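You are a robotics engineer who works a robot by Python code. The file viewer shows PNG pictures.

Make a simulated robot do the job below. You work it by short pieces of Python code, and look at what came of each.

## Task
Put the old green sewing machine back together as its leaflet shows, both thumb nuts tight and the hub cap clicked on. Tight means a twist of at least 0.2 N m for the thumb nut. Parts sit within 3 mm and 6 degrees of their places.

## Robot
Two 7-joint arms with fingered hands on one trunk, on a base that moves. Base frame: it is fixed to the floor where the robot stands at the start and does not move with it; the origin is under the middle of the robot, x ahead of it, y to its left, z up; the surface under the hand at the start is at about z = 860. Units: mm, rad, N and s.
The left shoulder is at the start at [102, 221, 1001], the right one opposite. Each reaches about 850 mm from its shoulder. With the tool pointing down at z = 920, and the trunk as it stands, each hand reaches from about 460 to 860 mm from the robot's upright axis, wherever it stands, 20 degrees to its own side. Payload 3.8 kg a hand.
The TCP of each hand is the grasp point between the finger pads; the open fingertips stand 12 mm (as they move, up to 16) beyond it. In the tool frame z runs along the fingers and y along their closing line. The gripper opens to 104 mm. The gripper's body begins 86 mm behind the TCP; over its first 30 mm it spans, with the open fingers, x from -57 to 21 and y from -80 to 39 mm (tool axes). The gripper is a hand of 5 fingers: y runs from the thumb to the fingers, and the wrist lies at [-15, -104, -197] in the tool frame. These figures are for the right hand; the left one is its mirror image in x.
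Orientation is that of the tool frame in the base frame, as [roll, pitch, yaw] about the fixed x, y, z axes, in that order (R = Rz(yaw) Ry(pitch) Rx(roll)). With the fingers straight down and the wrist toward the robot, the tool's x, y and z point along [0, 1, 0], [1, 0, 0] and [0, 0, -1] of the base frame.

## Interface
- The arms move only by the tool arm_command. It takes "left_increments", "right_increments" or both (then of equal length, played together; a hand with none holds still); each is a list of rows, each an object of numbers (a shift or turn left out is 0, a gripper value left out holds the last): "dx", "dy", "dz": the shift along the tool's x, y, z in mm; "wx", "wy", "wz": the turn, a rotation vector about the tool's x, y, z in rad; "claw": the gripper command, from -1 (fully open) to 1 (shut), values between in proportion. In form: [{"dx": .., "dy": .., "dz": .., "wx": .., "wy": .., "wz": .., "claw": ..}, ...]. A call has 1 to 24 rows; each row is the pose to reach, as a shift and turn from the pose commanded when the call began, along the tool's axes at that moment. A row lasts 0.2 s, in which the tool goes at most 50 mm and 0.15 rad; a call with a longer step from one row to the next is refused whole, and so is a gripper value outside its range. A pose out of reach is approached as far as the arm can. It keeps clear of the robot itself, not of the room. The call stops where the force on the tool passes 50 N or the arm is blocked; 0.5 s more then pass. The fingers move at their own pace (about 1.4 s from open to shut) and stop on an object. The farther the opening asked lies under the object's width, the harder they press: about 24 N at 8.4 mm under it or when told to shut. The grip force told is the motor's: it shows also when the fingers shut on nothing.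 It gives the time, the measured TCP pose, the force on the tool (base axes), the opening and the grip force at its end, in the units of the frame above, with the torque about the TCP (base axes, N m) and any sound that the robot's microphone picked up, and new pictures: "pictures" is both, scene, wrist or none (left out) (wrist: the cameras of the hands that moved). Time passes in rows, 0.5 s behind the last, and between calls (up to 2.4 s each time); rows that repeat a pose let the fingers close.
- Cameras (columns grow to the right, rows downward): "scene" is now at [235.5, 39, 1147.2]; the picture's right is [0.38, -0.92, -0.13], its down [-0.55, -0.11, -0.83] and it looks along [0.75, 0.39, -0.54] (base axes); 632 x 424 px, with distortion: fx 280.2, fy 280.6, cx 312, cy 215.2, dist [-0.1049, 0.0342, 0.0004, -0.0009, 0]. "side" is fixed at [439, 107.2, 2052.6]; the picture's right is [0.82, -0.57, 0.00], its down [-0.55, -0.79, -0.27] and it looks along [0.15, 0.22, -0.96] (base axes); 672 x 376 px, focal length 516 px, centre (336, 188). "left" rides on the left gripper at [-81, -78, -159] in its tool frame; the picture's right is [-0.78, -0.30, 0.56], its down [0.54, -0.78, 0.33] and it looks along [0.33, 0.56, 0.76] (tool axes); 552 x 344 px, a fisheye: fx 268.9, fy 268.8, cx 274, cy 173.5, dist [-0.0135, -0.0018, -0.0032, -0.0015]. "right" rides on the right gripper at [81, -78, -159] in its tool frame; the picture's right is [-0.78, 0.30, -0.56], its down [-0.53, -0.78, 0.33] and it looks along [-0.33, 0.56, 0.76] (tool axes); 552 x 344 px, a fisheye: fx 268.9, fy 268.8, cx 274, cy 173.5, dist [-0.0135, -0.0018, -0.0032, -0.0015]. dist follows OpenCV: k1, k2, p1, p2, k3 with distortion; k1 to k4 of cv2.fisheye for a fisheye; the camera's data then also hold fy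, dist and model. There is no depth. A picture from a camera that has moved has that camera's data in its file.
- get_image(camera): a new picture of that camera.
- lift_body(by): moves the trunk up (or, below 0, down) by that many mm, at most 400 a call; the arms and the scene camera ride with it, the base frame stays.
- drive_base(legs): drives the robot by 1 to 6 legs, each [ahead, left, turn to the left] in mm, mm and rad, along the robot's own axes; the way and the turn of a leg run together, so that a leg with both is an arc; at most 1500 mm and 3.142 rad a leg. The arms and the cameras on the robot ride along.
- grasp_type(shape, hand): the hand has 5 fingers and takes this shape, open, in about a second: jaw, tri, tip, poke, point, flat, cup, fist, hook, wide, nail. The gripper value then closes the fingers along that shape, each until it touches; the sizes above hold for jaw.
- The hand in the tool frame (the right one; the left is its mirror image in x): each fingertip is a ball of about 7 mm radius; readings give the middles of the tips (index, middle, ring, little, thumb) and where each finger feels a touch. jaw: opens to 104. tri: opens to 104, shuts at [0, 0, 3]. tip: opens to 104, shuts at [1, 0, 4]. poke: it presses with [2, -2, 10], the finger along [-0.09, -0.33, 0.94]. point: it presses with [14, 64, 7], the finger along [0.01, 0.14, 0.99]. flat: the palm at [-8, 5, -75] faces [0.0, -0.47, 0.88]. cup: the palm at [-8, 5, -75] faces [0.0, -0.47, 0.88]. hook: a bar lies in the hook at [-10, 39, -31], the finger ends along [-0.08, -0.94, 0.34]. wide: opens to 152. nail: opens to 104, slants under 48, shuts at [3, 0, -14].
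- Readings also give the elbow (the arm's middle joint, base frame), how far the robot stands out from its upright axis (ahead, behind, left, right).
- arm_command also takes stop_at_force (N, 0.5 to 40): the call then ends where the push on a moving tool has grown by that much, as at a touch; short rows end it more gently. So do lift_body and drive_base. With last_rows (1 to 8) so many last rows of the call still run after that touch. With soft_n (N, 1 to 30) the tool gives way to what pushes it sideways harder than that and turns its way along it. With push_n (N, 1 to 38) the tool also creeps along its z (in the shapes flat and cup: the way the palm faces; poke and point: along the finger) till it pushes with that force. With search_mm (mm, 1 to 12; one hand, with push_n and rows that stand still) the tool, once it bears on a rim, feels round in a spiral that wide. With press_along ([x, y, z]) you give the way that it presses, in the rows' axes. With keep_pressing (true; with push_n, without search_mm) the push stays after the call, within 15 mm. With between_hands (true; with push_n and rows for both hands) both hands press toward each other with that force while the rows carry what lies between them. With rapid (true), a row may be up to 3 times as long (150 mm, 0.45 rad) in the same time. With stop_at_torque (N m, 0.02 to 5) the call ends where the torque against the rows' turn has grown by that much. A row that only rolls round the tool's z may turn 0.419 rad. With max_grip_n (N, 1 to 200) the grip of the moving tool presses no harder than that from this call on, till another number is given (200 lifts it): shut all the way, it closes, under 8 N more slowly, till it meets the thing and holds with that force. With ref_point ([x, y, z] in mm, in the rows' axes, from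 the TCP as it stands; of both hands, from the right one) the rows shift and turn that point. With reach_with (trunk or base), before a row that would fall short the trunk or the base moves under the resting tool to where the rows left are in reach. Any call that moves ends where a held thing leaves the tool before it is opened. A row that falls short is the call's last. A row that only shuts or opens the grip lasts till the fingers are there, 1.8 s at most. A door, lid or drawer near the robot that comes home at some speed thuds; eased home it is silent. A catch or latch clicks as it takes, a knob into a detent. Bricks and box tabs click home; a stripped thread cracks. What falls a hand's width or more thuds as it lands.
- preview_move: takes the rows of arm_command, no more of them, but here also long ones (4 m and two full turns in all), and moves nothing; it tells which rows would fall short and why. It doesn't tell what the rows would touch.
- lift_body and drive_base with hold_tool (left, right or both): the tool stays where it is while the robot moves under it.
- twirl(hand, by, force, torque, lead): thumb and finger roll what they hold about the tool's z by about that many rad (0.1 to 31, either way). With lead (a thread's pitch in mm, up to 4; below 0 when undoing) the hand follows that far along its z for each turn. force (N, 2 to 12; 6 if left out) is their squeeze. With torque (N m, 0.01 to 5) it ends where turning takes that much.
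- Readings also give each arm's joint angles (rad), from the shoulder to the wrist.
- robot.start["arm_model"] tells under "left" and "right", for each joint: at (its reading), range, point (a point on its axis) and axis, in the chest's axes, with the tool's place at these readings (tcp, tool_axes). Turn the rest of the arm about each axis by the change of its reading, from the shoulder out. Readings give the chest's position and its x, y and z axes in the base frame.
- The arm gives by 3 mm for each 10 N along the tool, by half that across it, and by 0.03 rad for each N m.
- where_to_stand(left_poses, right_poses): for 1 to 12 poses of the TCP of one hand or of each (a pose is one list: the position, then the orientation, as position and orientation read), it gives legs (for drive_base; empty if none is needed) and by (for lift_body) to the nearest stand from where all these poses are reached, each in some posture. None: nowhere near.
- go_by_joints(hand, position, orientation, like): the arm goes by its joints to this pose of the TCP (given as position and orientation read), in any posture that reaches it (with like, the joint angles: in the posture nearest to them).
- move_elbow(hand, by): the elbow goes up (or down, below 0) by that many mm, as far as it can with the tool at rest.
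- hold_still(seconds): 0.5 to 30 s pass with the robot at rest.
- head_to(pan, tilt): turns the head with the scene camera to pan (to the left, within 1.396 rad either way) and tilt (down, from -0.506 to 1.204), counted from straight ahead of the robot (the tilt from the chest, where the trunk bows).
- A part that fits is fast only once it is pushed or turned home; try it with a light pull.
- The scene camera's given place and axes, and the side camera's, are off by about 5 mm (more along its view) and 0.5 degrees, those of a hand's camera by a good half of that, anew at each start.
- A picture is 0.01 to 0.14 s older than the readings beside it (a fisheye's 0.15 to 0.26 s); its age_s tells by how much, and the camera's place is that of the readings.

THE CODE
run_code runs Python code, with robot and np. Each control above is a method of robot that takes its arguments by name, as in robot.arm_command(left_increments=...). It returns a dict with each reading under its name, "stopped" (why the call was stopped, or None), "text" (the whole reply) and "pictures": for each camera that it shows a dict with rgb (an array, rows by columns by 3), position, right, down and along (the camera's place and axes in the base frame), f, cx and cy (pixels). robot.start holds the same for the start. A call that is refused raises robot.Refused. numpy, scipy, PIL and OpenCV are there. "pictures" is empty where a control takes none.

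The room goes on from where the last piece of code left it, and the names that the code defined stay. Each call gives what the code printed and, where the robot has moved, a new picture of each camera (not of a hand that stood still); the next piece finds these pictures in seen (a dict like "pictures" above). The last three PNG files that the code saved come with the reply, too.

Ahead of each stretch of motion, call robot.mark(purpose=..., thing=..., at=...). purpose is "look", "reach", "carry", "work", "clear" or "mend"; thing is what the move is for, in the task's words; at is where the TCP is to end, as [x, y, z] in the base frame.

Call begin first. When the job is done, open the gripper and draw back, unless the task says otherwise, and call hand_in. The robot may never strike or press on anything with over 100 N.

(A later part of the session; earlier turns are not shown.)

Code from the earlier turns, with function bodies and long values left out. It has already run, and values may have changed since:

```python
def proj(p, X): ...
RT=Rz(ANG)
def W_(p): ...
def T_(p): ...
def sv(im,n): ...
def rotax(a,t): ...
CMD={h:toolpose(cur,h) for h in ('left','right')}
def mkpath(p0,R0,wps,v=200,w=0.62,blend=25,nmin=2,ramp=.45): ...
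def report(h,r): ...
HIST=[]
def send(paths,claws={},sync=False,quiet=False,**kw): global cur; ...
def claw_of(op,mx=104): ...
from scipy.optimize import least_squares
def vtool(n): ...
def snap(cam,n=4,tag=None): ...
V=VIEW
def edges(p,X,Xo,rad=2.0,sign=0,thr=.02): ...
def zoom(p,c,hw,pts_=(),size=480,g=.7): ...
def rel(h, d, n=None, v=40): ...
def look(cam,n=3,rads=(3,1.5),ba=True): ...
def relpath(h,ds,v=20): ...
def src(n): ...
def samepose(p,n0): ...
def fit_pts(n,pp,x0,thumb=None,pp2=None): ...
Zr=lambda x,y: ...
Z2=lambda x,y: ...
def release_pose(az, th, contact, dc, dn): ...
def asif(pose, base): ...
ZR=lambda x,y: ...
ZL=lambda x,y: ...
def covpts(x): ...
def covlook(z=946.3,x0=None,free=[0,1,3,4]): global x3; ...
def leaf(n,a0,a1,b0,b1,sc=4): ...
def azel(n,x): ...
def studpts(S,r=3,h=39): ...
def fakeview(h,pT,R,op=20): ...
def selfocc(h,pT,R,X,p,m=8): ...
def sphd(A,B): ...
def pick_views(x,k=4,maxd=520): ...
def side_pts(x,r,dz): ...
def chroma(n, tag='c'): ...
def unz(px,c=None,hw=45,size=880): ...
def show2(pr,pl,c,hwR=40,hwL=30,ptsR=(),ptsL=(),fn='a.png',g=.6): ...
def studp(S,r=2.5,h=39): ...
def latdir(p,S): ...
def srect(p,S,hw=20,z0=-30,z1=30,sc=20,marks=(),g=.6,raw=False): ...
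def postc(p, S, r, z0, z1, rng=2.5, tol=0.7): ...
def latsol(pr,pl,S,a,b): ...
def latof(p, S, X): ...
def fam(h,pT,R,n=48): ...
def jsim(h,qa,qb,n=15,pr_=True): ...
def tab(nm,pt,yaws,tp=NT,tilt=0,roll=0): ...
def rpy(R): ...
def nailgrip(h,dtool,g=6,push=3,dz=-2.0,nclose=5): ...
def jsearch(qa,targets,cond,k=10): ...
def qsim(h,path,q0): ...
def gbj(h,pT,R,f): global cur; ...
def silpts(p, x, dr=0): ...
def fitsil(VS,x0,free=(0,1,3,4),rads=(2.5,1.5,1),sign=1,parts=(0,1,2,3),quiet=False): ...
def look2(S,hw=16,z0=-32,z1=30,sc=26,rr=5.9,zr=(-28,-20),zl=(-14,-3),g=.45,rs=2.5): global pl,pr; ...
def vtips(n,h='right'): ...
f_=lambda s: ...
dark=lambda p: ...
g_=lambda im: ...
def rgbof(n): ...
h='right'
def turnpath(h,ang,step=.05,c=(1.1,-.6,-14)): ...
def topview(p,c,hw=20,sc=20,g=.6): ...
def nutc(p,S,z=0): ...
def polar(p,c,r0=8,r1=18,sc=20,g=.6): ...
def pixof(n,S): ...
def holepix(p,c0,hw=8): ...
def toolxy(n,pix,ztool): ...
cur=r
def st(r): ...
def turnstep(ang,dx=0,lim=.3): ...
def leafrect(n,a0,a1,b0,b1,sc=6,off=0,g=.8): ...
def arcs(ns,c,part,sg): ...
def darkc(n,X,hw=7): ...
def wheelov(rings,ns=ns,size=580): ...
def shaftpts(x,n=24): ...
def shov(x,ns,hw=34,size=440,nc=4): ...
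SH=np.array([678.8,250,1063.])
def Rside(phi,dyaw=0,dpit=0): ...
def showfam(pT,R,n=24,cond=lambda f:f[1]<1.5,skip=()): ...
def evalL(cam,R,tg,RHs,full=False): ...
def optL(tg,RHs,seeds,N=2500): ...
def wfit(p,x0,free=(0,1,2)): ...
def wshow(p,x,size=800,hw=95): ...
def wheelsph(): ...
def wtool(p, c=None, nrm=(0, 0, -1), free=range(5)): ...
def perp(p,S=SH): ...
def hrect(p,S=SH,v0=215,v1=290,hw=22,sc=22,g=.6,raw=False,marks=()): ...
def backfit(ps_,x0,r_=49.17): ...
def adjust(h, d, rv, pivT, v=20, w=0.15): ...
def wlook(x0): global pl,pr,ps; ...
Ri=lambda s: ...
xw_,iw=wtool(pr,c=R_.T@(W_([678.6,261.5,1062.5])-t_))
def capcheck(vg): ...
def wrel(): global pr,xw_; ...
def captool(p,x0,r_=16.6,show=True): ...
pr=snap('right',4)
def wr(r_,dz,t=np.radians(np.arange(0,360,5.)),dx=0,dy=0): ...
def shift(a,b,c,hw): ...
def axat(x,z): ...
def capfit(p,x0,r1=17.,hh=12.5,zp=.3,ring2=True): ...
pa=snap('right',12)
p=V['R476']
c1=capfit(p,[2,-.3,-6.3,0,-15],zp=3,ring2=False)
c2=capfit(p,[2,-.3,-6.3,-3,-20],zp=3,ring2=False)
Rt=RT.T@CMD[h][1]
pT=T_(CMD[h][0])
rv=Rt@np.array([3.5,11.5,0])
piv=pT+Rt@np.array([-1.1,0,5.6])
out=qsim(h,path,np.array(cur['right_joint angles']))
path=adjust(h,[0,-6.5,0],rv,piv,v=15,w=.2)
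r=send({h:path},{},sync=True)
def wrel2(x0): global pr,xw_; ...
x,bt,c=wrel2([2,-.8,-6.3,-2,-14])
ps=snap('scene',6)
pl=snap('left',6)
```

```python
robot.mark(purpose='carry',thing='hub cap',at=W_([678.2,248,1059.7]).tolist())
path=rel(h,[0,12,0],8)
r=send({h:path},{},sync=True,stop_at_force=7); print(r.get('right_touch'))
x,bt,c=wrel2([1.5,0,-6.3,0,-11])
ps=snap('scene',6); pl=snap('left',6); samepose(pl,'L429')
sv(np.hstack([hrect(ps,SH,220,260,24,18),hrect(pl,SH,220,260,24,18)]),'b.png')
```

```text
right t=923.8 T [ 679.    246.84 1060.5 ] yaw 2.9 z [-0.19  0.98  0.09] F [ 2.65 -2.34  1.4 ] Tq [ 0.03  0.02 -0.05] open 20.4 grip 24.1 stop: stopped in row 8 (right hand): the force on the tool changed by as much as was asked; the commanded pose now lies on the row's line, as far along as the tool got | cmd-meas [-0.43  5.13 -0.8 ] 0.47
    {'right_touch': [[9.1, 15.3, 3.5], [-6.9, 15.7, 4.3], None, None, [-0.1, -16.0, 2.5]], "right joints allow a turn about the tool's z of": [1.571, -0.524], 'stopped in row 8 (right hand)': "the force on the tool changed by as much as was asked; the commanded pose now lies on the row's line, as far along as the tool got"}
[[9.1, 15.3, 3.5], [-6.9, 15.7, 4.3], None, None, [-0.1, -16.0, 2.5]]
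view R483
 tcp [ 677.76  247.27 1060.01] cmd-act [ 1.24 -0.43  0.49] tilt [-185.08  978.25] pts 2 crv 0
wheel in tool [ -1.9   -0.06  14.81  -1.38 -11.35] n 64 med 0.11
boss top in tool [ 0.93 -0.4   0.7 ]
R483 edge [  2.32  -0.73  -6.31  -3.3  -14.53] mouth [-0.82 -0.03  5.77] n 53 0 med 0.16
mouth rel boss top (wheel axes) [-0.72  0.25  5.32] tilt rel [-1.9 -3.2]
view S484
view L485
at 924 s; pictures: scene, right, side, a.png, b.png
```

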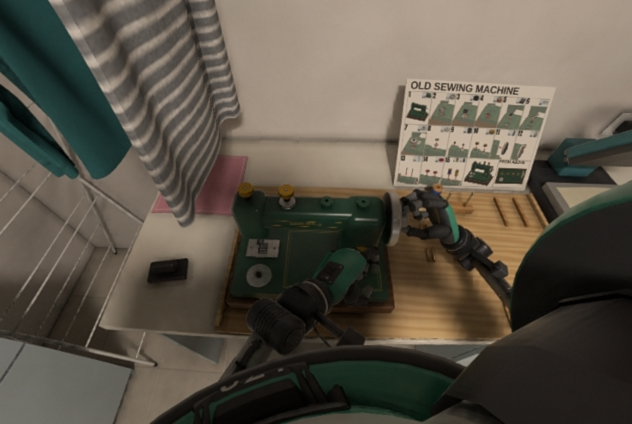

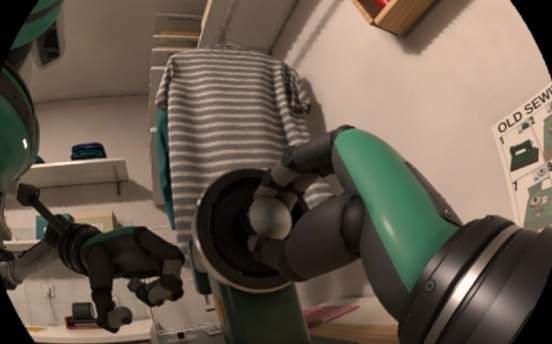

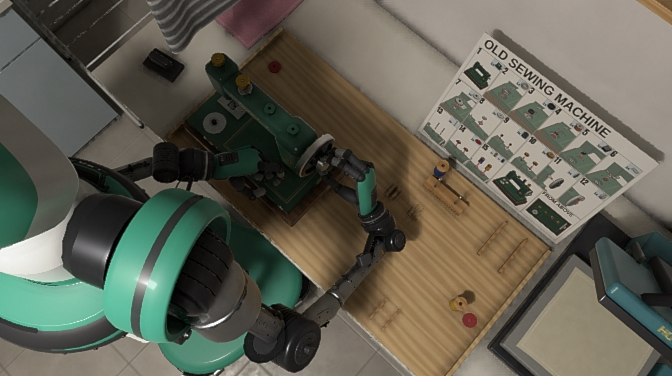

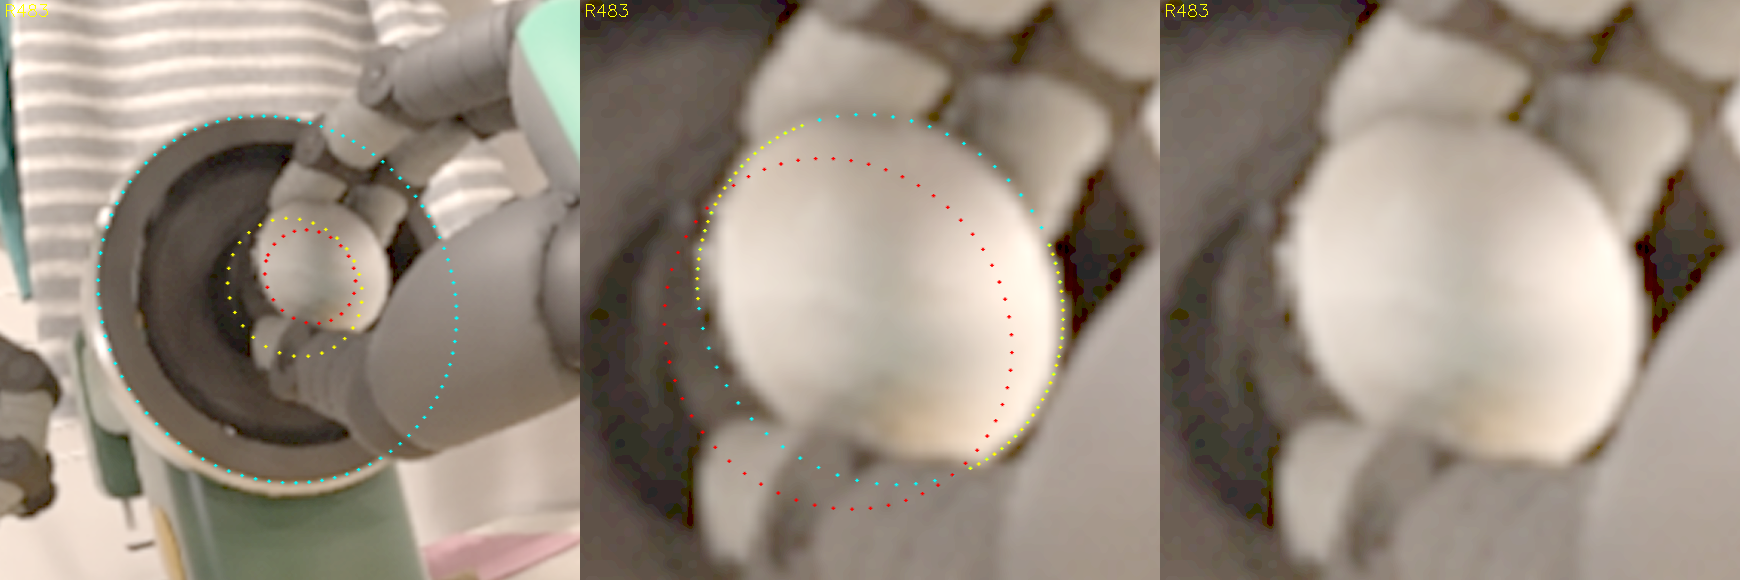

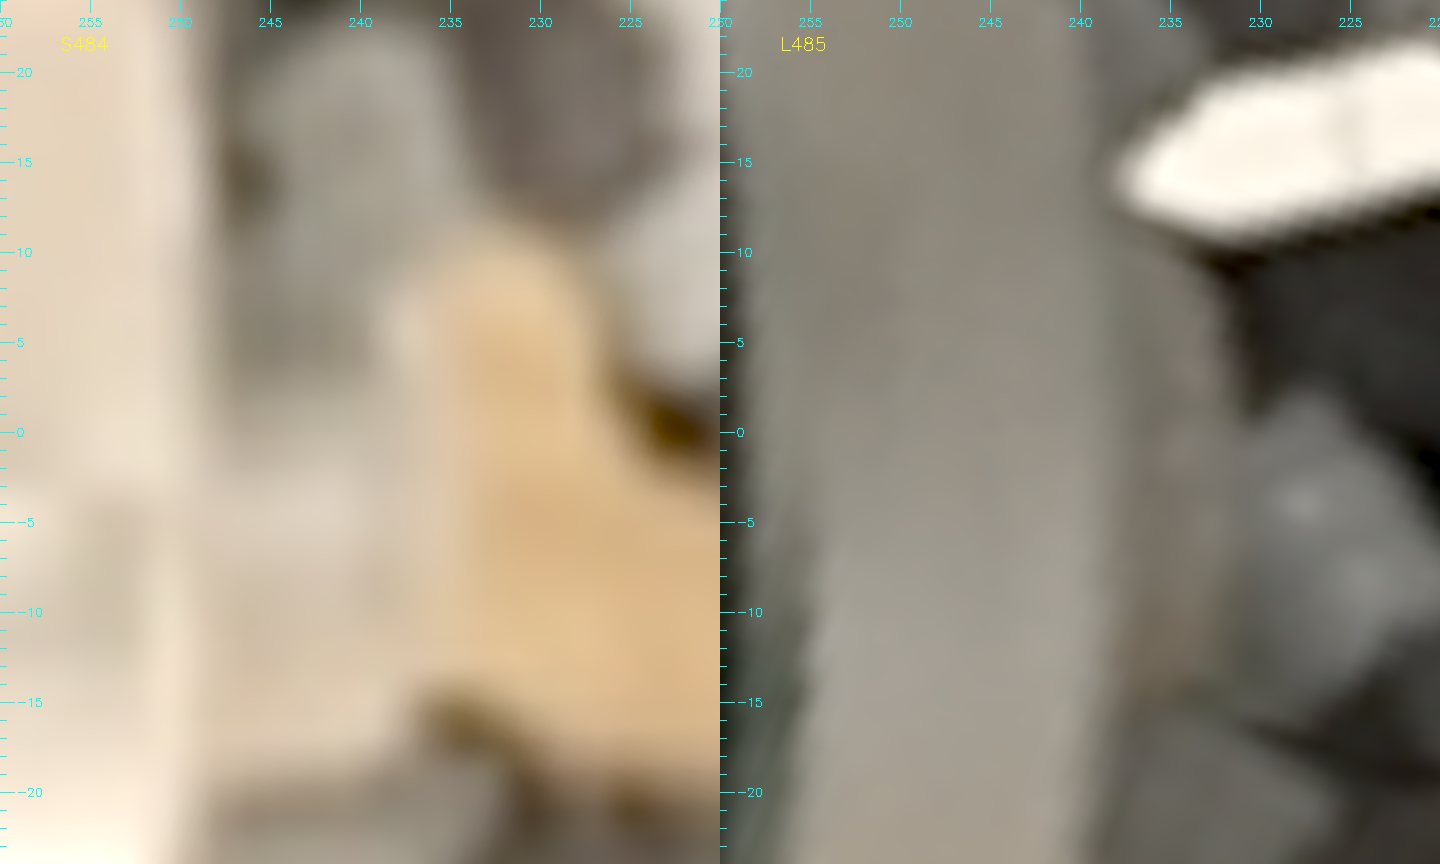

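```python
robot.mark(purpose='work',thing='hub cap',at=W_([679.5,250,1061]).tolist())
path=rel(h,[.8,0,.5],2); path=path+[path[-1]]*4
pa_=(CMD[h][1].T@W_([0,1,0])).tolist()
r=send({h:path},{},sync=True,push_n=12,press_along=pa_); print(r.get('right_touch'))
x,bt,c=wrel2([1.5,0,-6.3,0,-11])
```

```text
right t=925.6 T [ 677.8   248.35 1061.2 ] yaw 3.1 z [-0.19  0.98  0.09] F [ -0.11 -11.77   1.8 ] Tq [ 0.12 -0.05 -0.2 ] open 20.1 grip 24.3 stop: None | cmd-meas [ 2.  -1.5 -0.2] 0.27
    {'left_mean force': [0.13, 0.0, -0.01], 'right_mean force': [3.15, -10.08, 2.33], 'right_touch': [[8.9, 14.7, 2.9], [-10.5, 15.9, 5.6], None, None, [-1.5, -15.6, 3.5]], "right joints allow a turn about the tool's z of": [1.571, -0.524]}
[[8.9, 14.7, 2.9], [-10.5, 15.9, 5.6], None, None, [-1.5, -15.6, 3.5]]
view R486
 tcp [ 677.04  248.16 1061.32] cmd-act [ 0.77  0.18 -0.12] tilt [-187.43  977.92] pts 2 crv 0
wheel in tool [ -1.86  -1.05  13.7   -1.41 -11.36] n 65 med 0.11
boss top in tool [ 0.97 -1.4  -0.41]
R486 edge [  1.69  -0.56  -6.31   1.03 -15.01] mouth [-1.55 -0.78  5.76] n 52 0 med 0.18
mouth rel boss top (wheel axes) [-1.25  0.47  6.56] tilt rel [ 2.4 -3.7]
at 926 s; pictures: scene, side, a.png
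```

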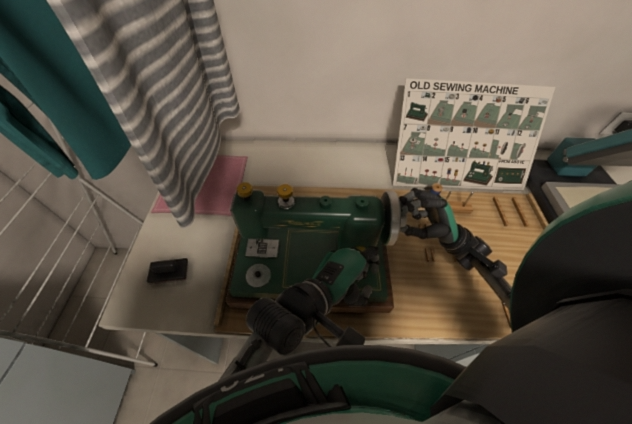

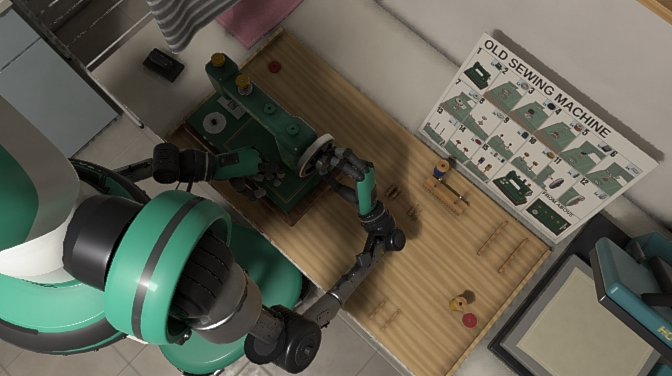

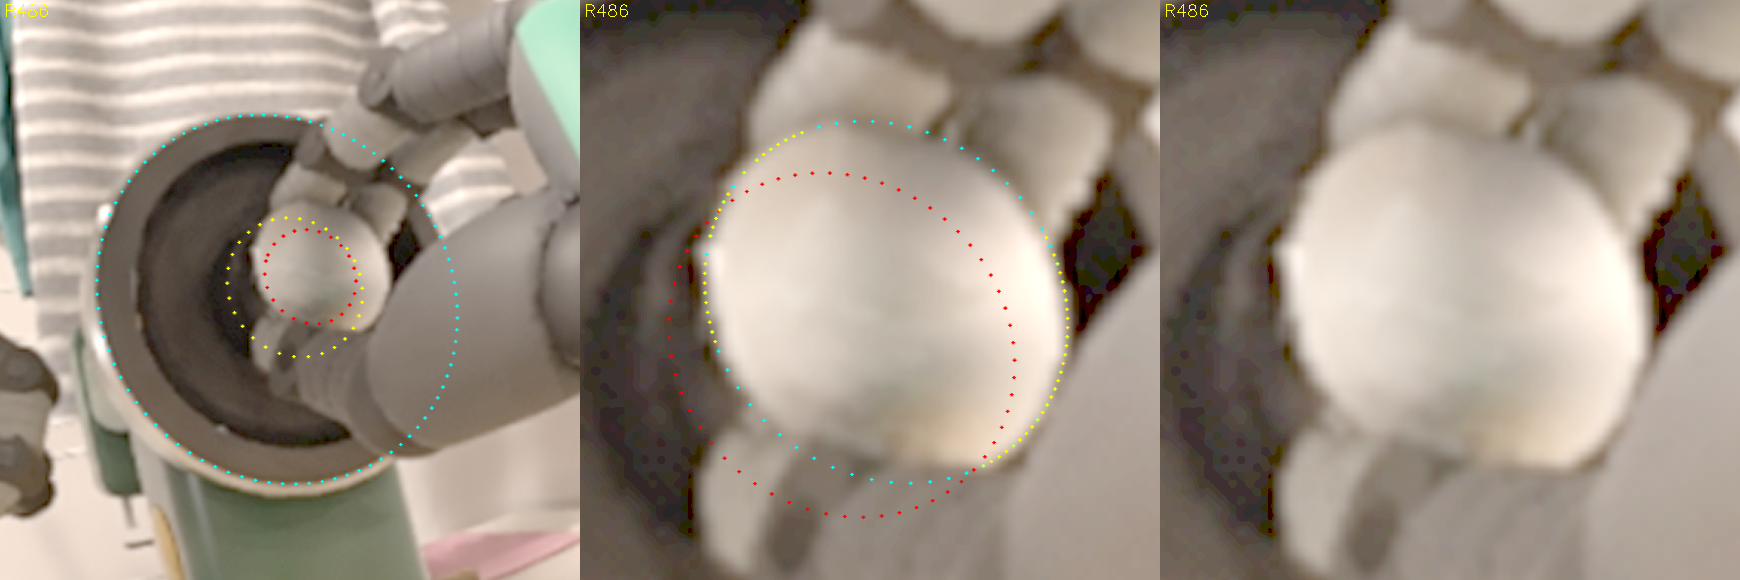

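```python
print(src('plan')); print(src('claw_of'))
p0=T_(CMD[h][0]); R0s=Rside(-55)
# target so that the poke point lies on the shaft axis
AX=np.array([675.6,0,1061.0]); Rt0=RT.T@R0s
tgt=AX+np.array([0,212+6.,0])-Rt0@np.array([2,-2,0]); print(p0,tgt)
path=rel(h,[0,-5,0],3)+[ (CMD[h][0]+W_([0,-5,0]),CMD[h][1]) ]
pp,RR=path[-1]
path2=mkpath(pp,RR,[(W_(p0+[0,-24,0]),RR),(W_(tgt),R0s)],v=45,w=.4,blend=5,ramp=.3)
path=path+path2; print(len(path),[T_(p).round(1).tolist() for p,R in path])
out=qsim(h,path,np.array(cur['right_joint angles'])); print(out[0][-1].round(2),out[1:])
```

```text
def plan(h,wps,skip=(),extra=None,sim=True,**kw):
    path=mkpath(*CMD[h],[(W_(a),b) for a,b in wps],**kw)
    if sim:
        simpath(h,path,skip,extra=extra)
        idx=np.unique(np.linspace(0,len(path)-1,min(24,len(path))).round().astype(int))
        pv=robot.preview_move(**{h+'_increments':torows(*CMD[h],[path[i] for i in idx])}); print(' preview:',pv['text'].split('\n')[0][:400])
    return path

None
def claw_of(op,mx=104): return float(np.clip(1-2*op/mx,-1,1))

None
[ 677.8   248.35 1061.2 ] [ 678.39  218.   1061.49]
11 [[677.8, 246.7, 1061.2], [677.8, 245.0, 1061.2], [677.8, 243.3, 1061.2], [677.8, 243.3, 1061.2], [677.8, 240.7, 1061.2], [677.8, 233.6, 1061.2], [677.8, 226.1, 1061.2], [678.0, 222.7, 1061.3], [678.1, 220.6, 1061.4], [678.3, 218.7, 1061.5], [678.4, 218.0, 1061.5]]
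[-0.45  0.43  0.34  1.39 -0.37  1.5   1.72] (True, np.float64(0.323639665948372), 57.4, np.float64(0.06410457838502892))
at 926 s; pictures: none, as the robot has not moved
```

```python
tgt[1]=207
path=rel(h,[0,-5,0],3)+[ (CMD[h][0]+W_([0,-5,0]),CMD[h][1]) ]
pp,RR=path[-1]
path+=mkpath(pp,RR,[(W_(p0+[0,-30,0]),RR),(W_(tgt),R0s)],v=45,w=.4,blend=5,ramp=.3)
robot.mark(purpose='clear',thing='hub cap',at=W_(tgt+[0,8,0]).tolist())
r=send({h:path},{h:claw_of(46)},sync=True); print(r.get('right_touch'))
x,bt,c=wrel2([0,0,20,0,0])
ps=snap('scene',6); pl=snap('left',6); samepose(pl,'L429')
sv(np.hstack([hrect(ps,SH,220,260,24,18),hrect(pl,SH,220,260,24,18)]),'b.png')
```

```text
right t=928.0 T [ 676.03  214.39 1062.3 ] yaw 1.2 z [-0.    1.   -0.01] F [-0.78  1.1  -0.4 ] Tq [-0.02  0.02  0.  ] open 46.6 grip 0.0 stop: None | cmd-meas [ 2.35 -7.39 -0.81] 0.8
    {"right joints allow a turn about the tool's z of": [1.396, -0.873]}
None
view R487
 tcp [ 676.59  213.9  1061.57] cmd-act [-0.56  0.49  0.73] tilt [ -2.74 999.91] pts 0 crv 0
wheel in tool [-0.5  -0.12 48.06 -0.36 -0.43] n 79 med 0.10
boss top in tool [-0.39 -0.21 33.66]
R487 edge [  2.44  -2.9   19.98 -47.68 -17.95] mouth [-1.42  5.89 27.99] n 39 0 med 0.20
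mouth rel boss top (wheel axes) [-1.07  6.14 -5.63] tilt rel [-47.3 -17.5]
view S488
view L489
at 928 s; pictures: scene, right, side, a.png, b.png
```

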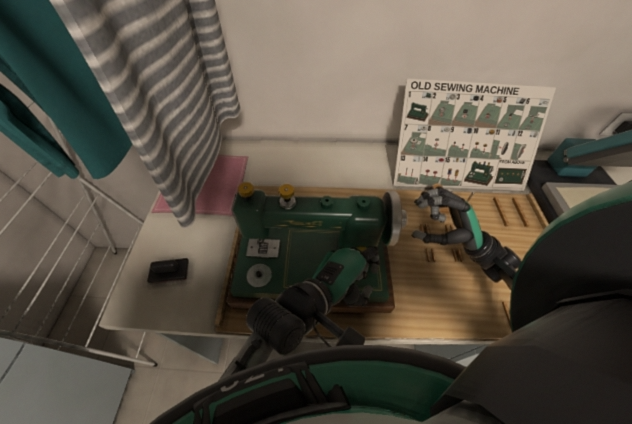

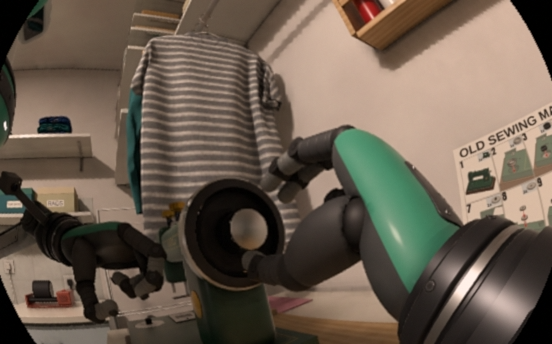

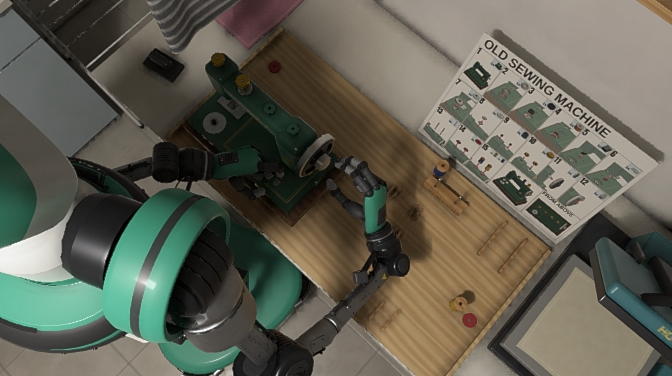

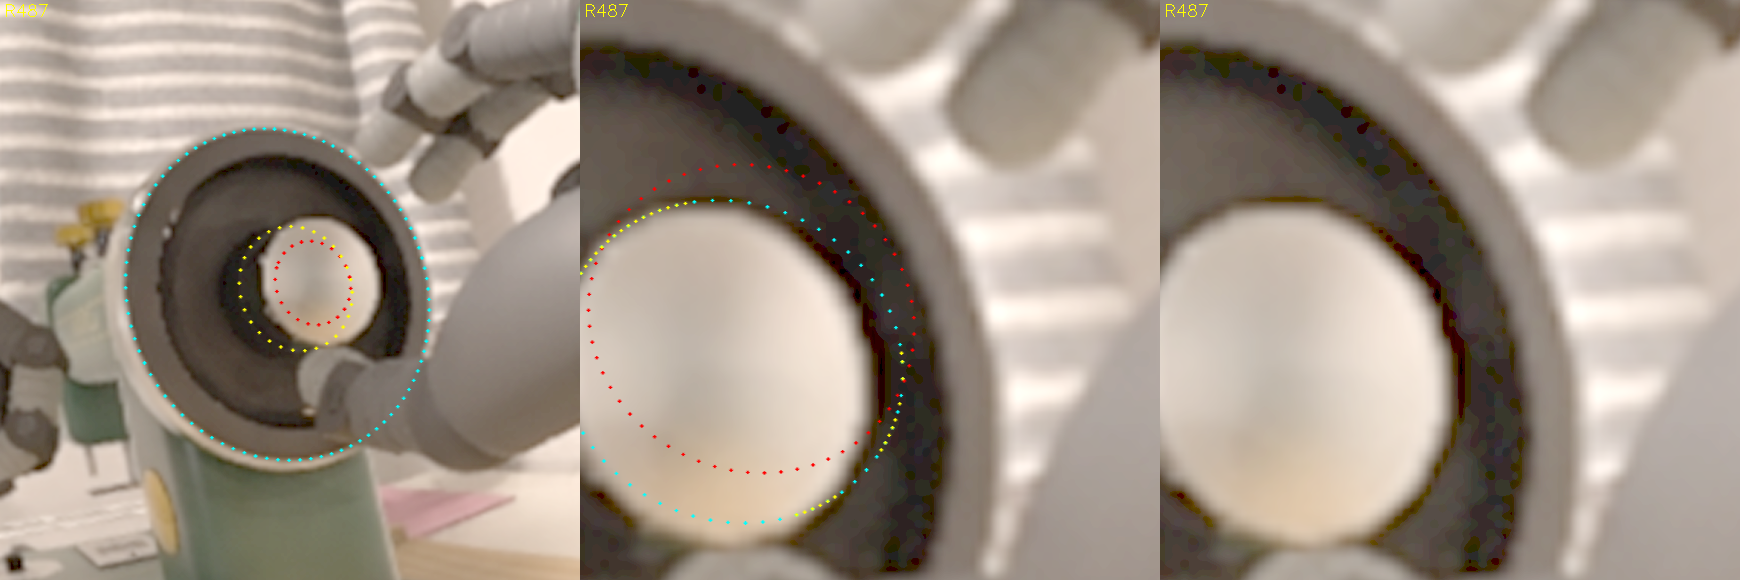

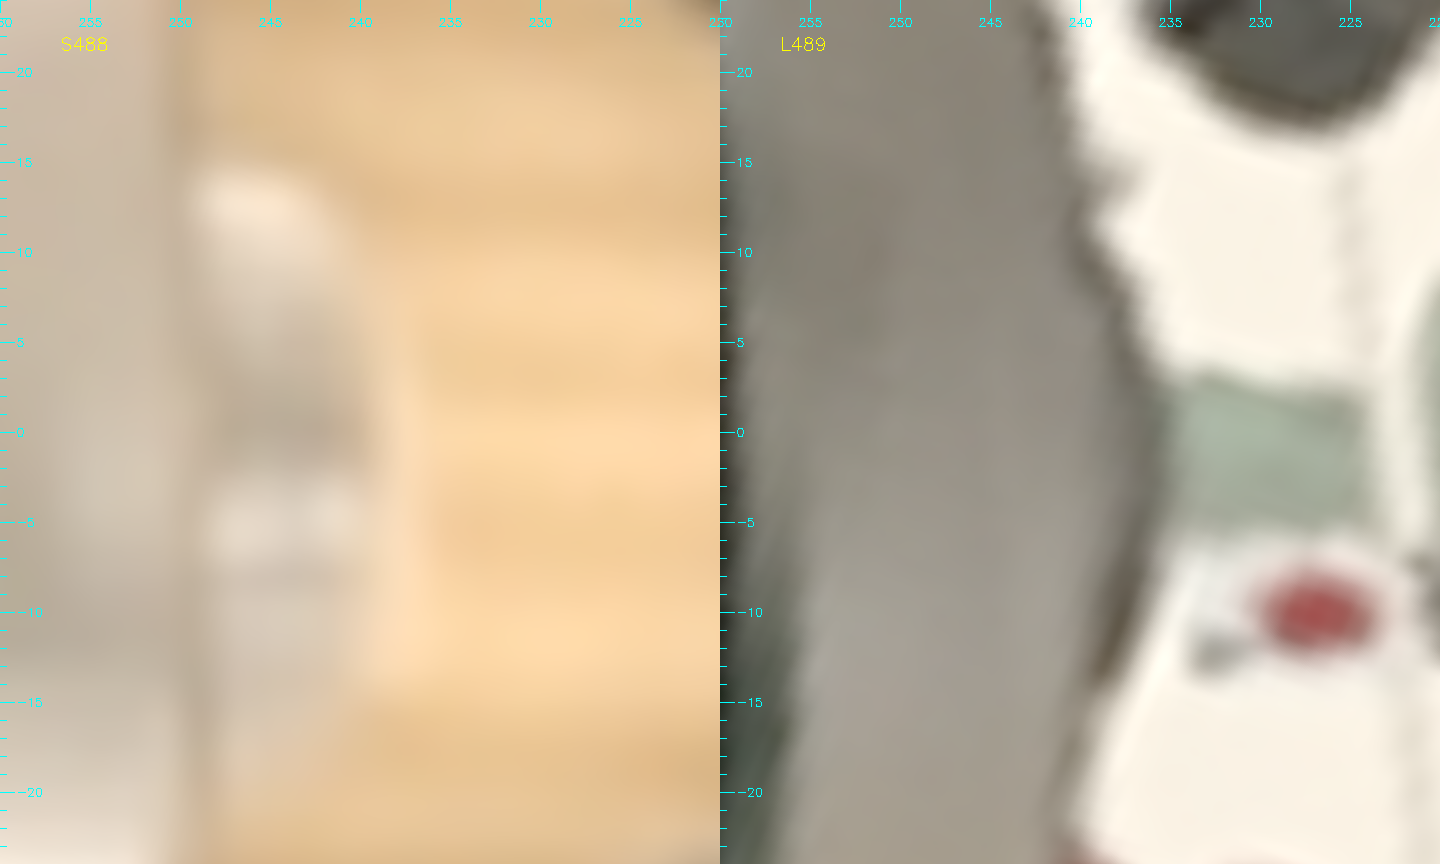

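```python
def capdepth(p,x,dz0=-20,skip=(235,315)):
    t_,R_=vtool(p['name']); Rm=rotax([1,0,0],np.radians(x[3]))@rotax([0,1,0],np.radians(x[4])); t=np.radians(np.arange(0,360,3.)); td=np.degrees(t)
    def pts(y,t,dr=0): return t_+(x[:3]+np.c_[(y[1]+dr)*np.cos(t),y[2]+(y[1]+dr)*np.sin(t),y[0]+0*t]@Rm.T)@R_.T
    y=np.array([dz0,17,0.]); use=~((td>skip[0])&(td<skip[1]))
    for rad in (3,2,1):
        uv,nr,ok=edges(p,pts(y,t),pts(y,t,1),rad,-1); ok&=use
        so=least_squares(lambda y:((proj(p,pts(y,t[ok]))-uv[ok])*nr[ok]).sum(1),y,loss='cauchy',f_scale=.25); y=so.x
    print(p['name'],'cap edge dz, r, y',y.round(2),'n',ok.sum(),'med %.2f'%np.median(np.abs(so.fun)))
    return y,zoom(p,proj(p,pts(y,t).mean(0)).ravel(),36,[pts(y,t[::2]),pts([y[0]+12.5,17,0],t[::2]),pts([-4.6,18,0],t[::2])],size=700,g=.35)
y0,im0=capdepth(pr,xw_); sv(im0,'b.png')
robot.mark(purpose='reach',thing='hub cap',at=W_([678,230,1061.5]).tolist())
r=robot.grasp_type(shape='poke',hand='right'); cur=r; HIST.append(r); report(h,r); print(r['right_fingertips'])
x,bt,c=wrel2([0,0,20,0,0])
t_,R_=vtool(pr['name']); sv(zoom(pr,[262,220],60,[t_+R_@np.array(r['right_fingertips'][0]),t_+R_@np.array([2,-2,10.])],size=900,g=.4),'a.png')
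```

```text
R487 cap edge dz, r, y [-19.94  17.79  -0.47] n 90 med 0.15
right t=929.6 T [ 675.98  214.61 1062.2 ] yaw 1.1 z [-0.    1.   -0.01] F [-1.07  0.24 -0.4 ] Tq [ 0.    0.02 -0.07] open 0.1 grip 0.0 stop: None | cmd-meas [ 0.05 -0.22  0.1 ] 0.12
[[2.1, 7.0, 5.2], [-7.9, -3.0, -42.4], [-25.7, -7.2, -50.8], [-38.6, -9.0, -56.8], [9.8, 1.7, -38.6]]
view R490
 tcp [ 676.95  213.76 1061.98] cmd-act [-0.91  0.64  0.32] tilt [ -3.45 999.94] pts 3 crv 0
wheel in tool [ 0.46 -0.72 48.91 -0.23  0.77] n 68 med 0.09
boss top in tool [ 0.27 -0.78 34.51]
R490 edge [  3.84  -5.19  20.   -51.45 -26.83] mouth [-1.8   3.53 26.95] n 37 0 med 0.12
mouth rel boss top (wheel axes) [-1.97  4.34 -7.57] tilt rel [-51.2 -27.6]
at 930 s; pictures: scene, right, side, b.png, a.png
```

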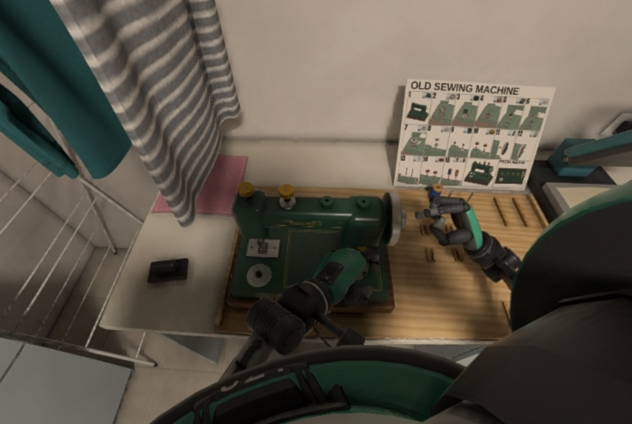

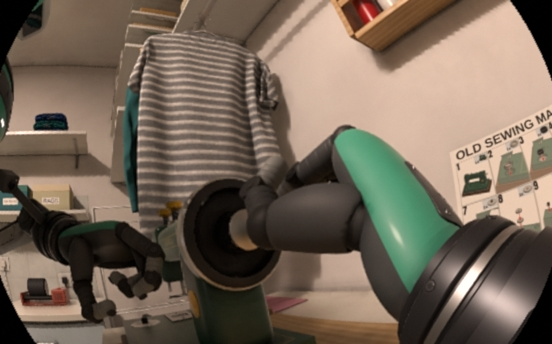

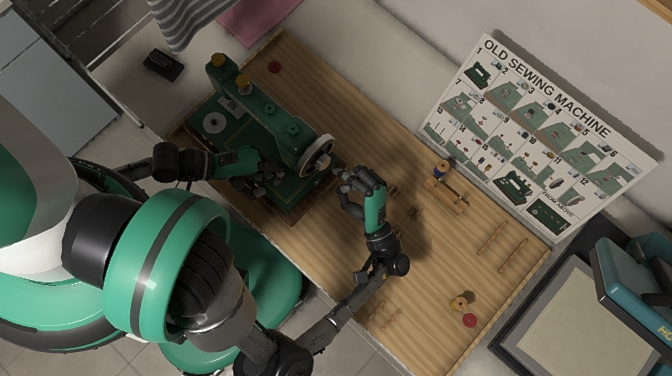

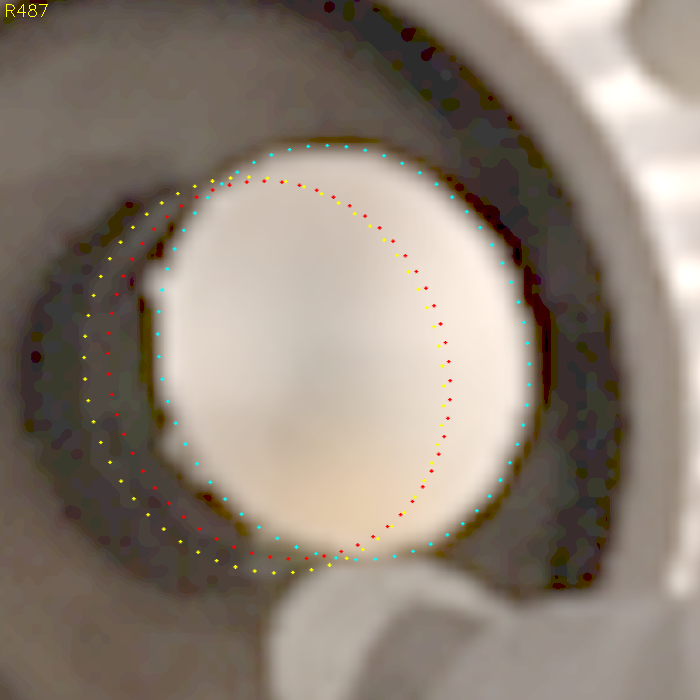

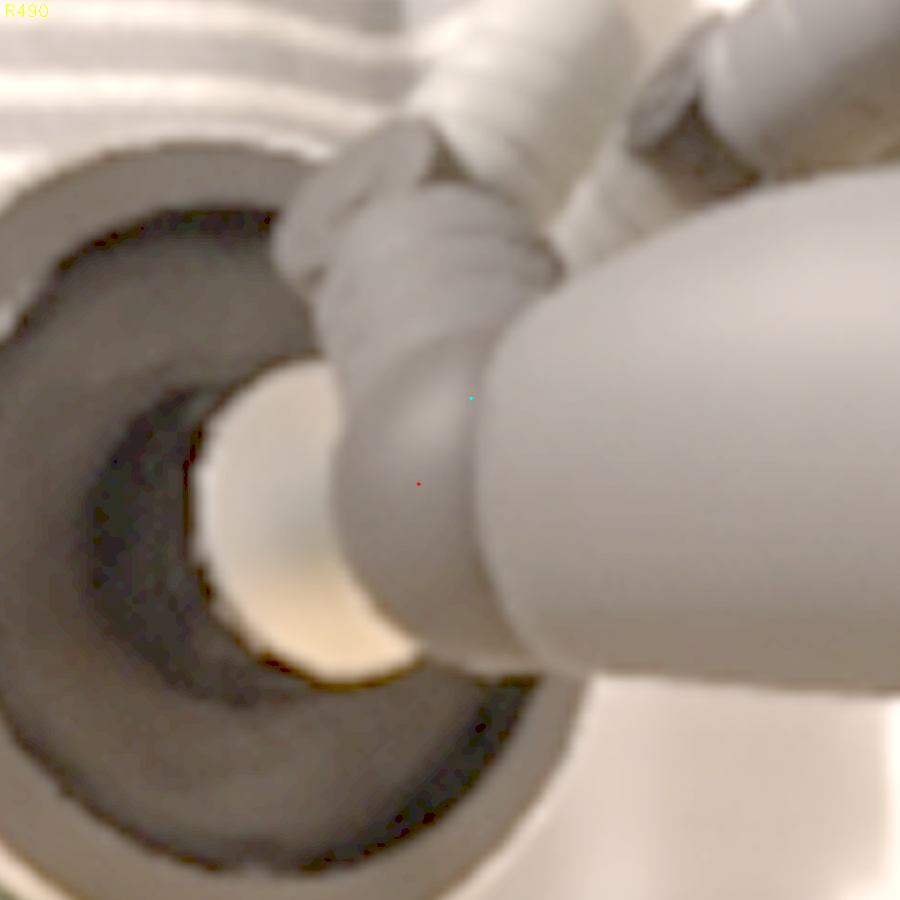

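```python
ps=snap('scene',8); pl=snap('left',8); samepose(pl,'L429')
sv(np.hstack([hrect(ps,SH,195,255,26,14),hrect(pl,SH,195,255,26,14)]),'b.png')
Rt=RT.T@CMD[h][1]
for p in (ps,pl): e=perp(p,SH); print(e,Rt.T@e, 'tip',(Rt.T@e)@np.array([2.1,7,0]))
print(cur['right_fingertips'],cur['right_opening'])
print([ (round(x['clock']),x['left_shape'],x['left_fingertips'][0],x.get('left_touch')) for x in HIST if x['left_shape']=='poke'])
```

```text
view S491
view L492
[ 0.81 -0.    0.59] [-0.32  0.95 -0.01] tip 5.967798066089437
[ 0.31 -0.    0.95] [ 0.3   0.95 -0.01] tip 7.30725115276115
[[2.1, 7.0, 5.2], [-7.9, -3.0, -42.4], [-25.7, -7.2, -50.8], [-38.6, -9.0, -56.8], [9.8, 1.7, -38.6]] 0.1
[]
at 930 s; pictures: b.png
```

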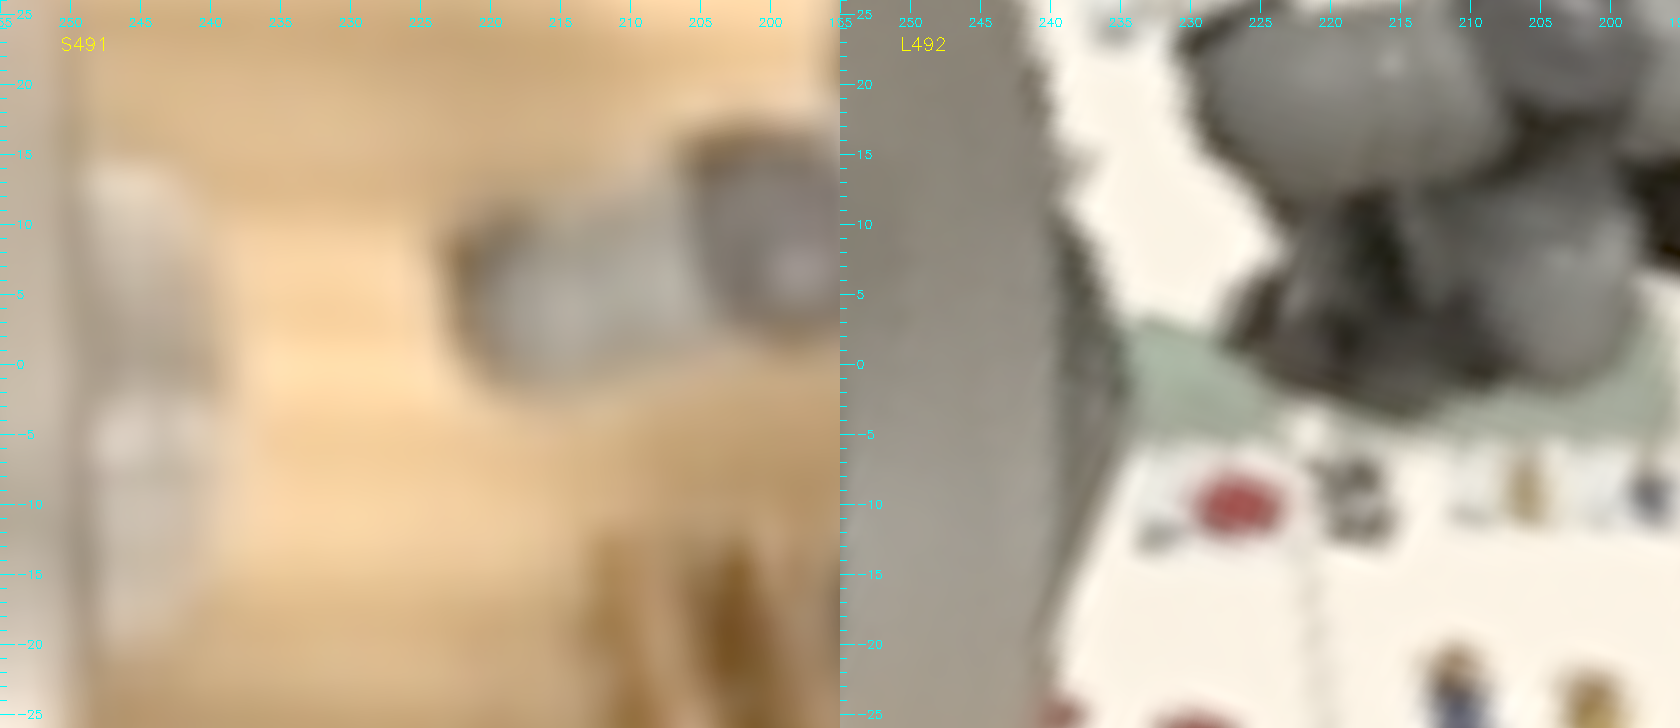

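```python
lat_=Rt@np.array([-2,-5.6,0])
robot.mark(purpose='work',thing='hub cap',at=W_(T_(CMD[h][0])+lat_+[0,18,0]).tolist())
path=relpath(h,[lat_+[0,7,0],lat_+[0,36,0]],v=14)
r=send({h:path},{},sync=True,stop_at_force=18); print(r.get('right_touch'),r['right_fingertips'][0]); print([l for l in r['text'].split('\n') if not l.startswith(('left','right','chest','head','trunk','robot','stands'))])
ps=snap('scene',8); pl=snap('left',8); samepose(pl,'L429')
sv(np.hstack([hrect(ps,SH,205,265,26,14),hrect(pl,SH,205,265,26,14)]),'b.png')
x,bt,c=wrel2([0,0,20,0,0])
```

```text
right t=932.9 T [ 677.5   233.03 1056.9 ] yaw 0.5 z [-0.    1.   -0.01] F [-1.   -7.57  1.4 ] Tq [ 0.05 -0.03  0.06] open 0.1 grip 0.0 stop: stopped in row 14 (right hand): the force on the tool changed by as much as was asked; the commanded pose now lies on the row's line, as far along as the tool got | cmd-meas [-3.07 17.28 -0.33] 0.47
    {'right_touch': [[4.7, 2.2, 10.4], None, None, None, None], "right joints allow a turn about the tool's z of": [1.396, -1.047], 'heard': 'snap', 'stopped in row 14 (right hand)': "the force on the tool changed by as much as was asked; the commanded pose now lies on the row's line, as far along as the tool got"}
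[[4.7, 2.2, 10.4], None, None, None, None] [2.4, -1.9, 2.3]
['clock: 932.9', 'heard: snap', "stopped in row 14 (right hand): the force on the tool changed by as much as was asked; the commanded pose now lies on the row's line, as far along as the tool got"]
view S493
view L494
view R495
 tcp [ 677.61  233.14 1056.69] cmd-act [-0.11 -0.1   0.21] tilt [ -1.62 999.98] pts 4 crv 0
wheel in tool [ 3.37  2.82 29.59  0.04  0.89] n 67 med 0.09
boss top in tool [ 3.14  2.83 15.19]
R495 edge [ 1.24  2.88 20.    0.25 -0.79] mouth [ 1.07  2.82 32.5 ] n 25 0 med 0.26
mouth rel boss top (wheel axes) [-2.34  0.   17.28] tilt rel [ 0.2 -1.7]
at 933 s; pictures: scene, right, side, b.png, a.png
```

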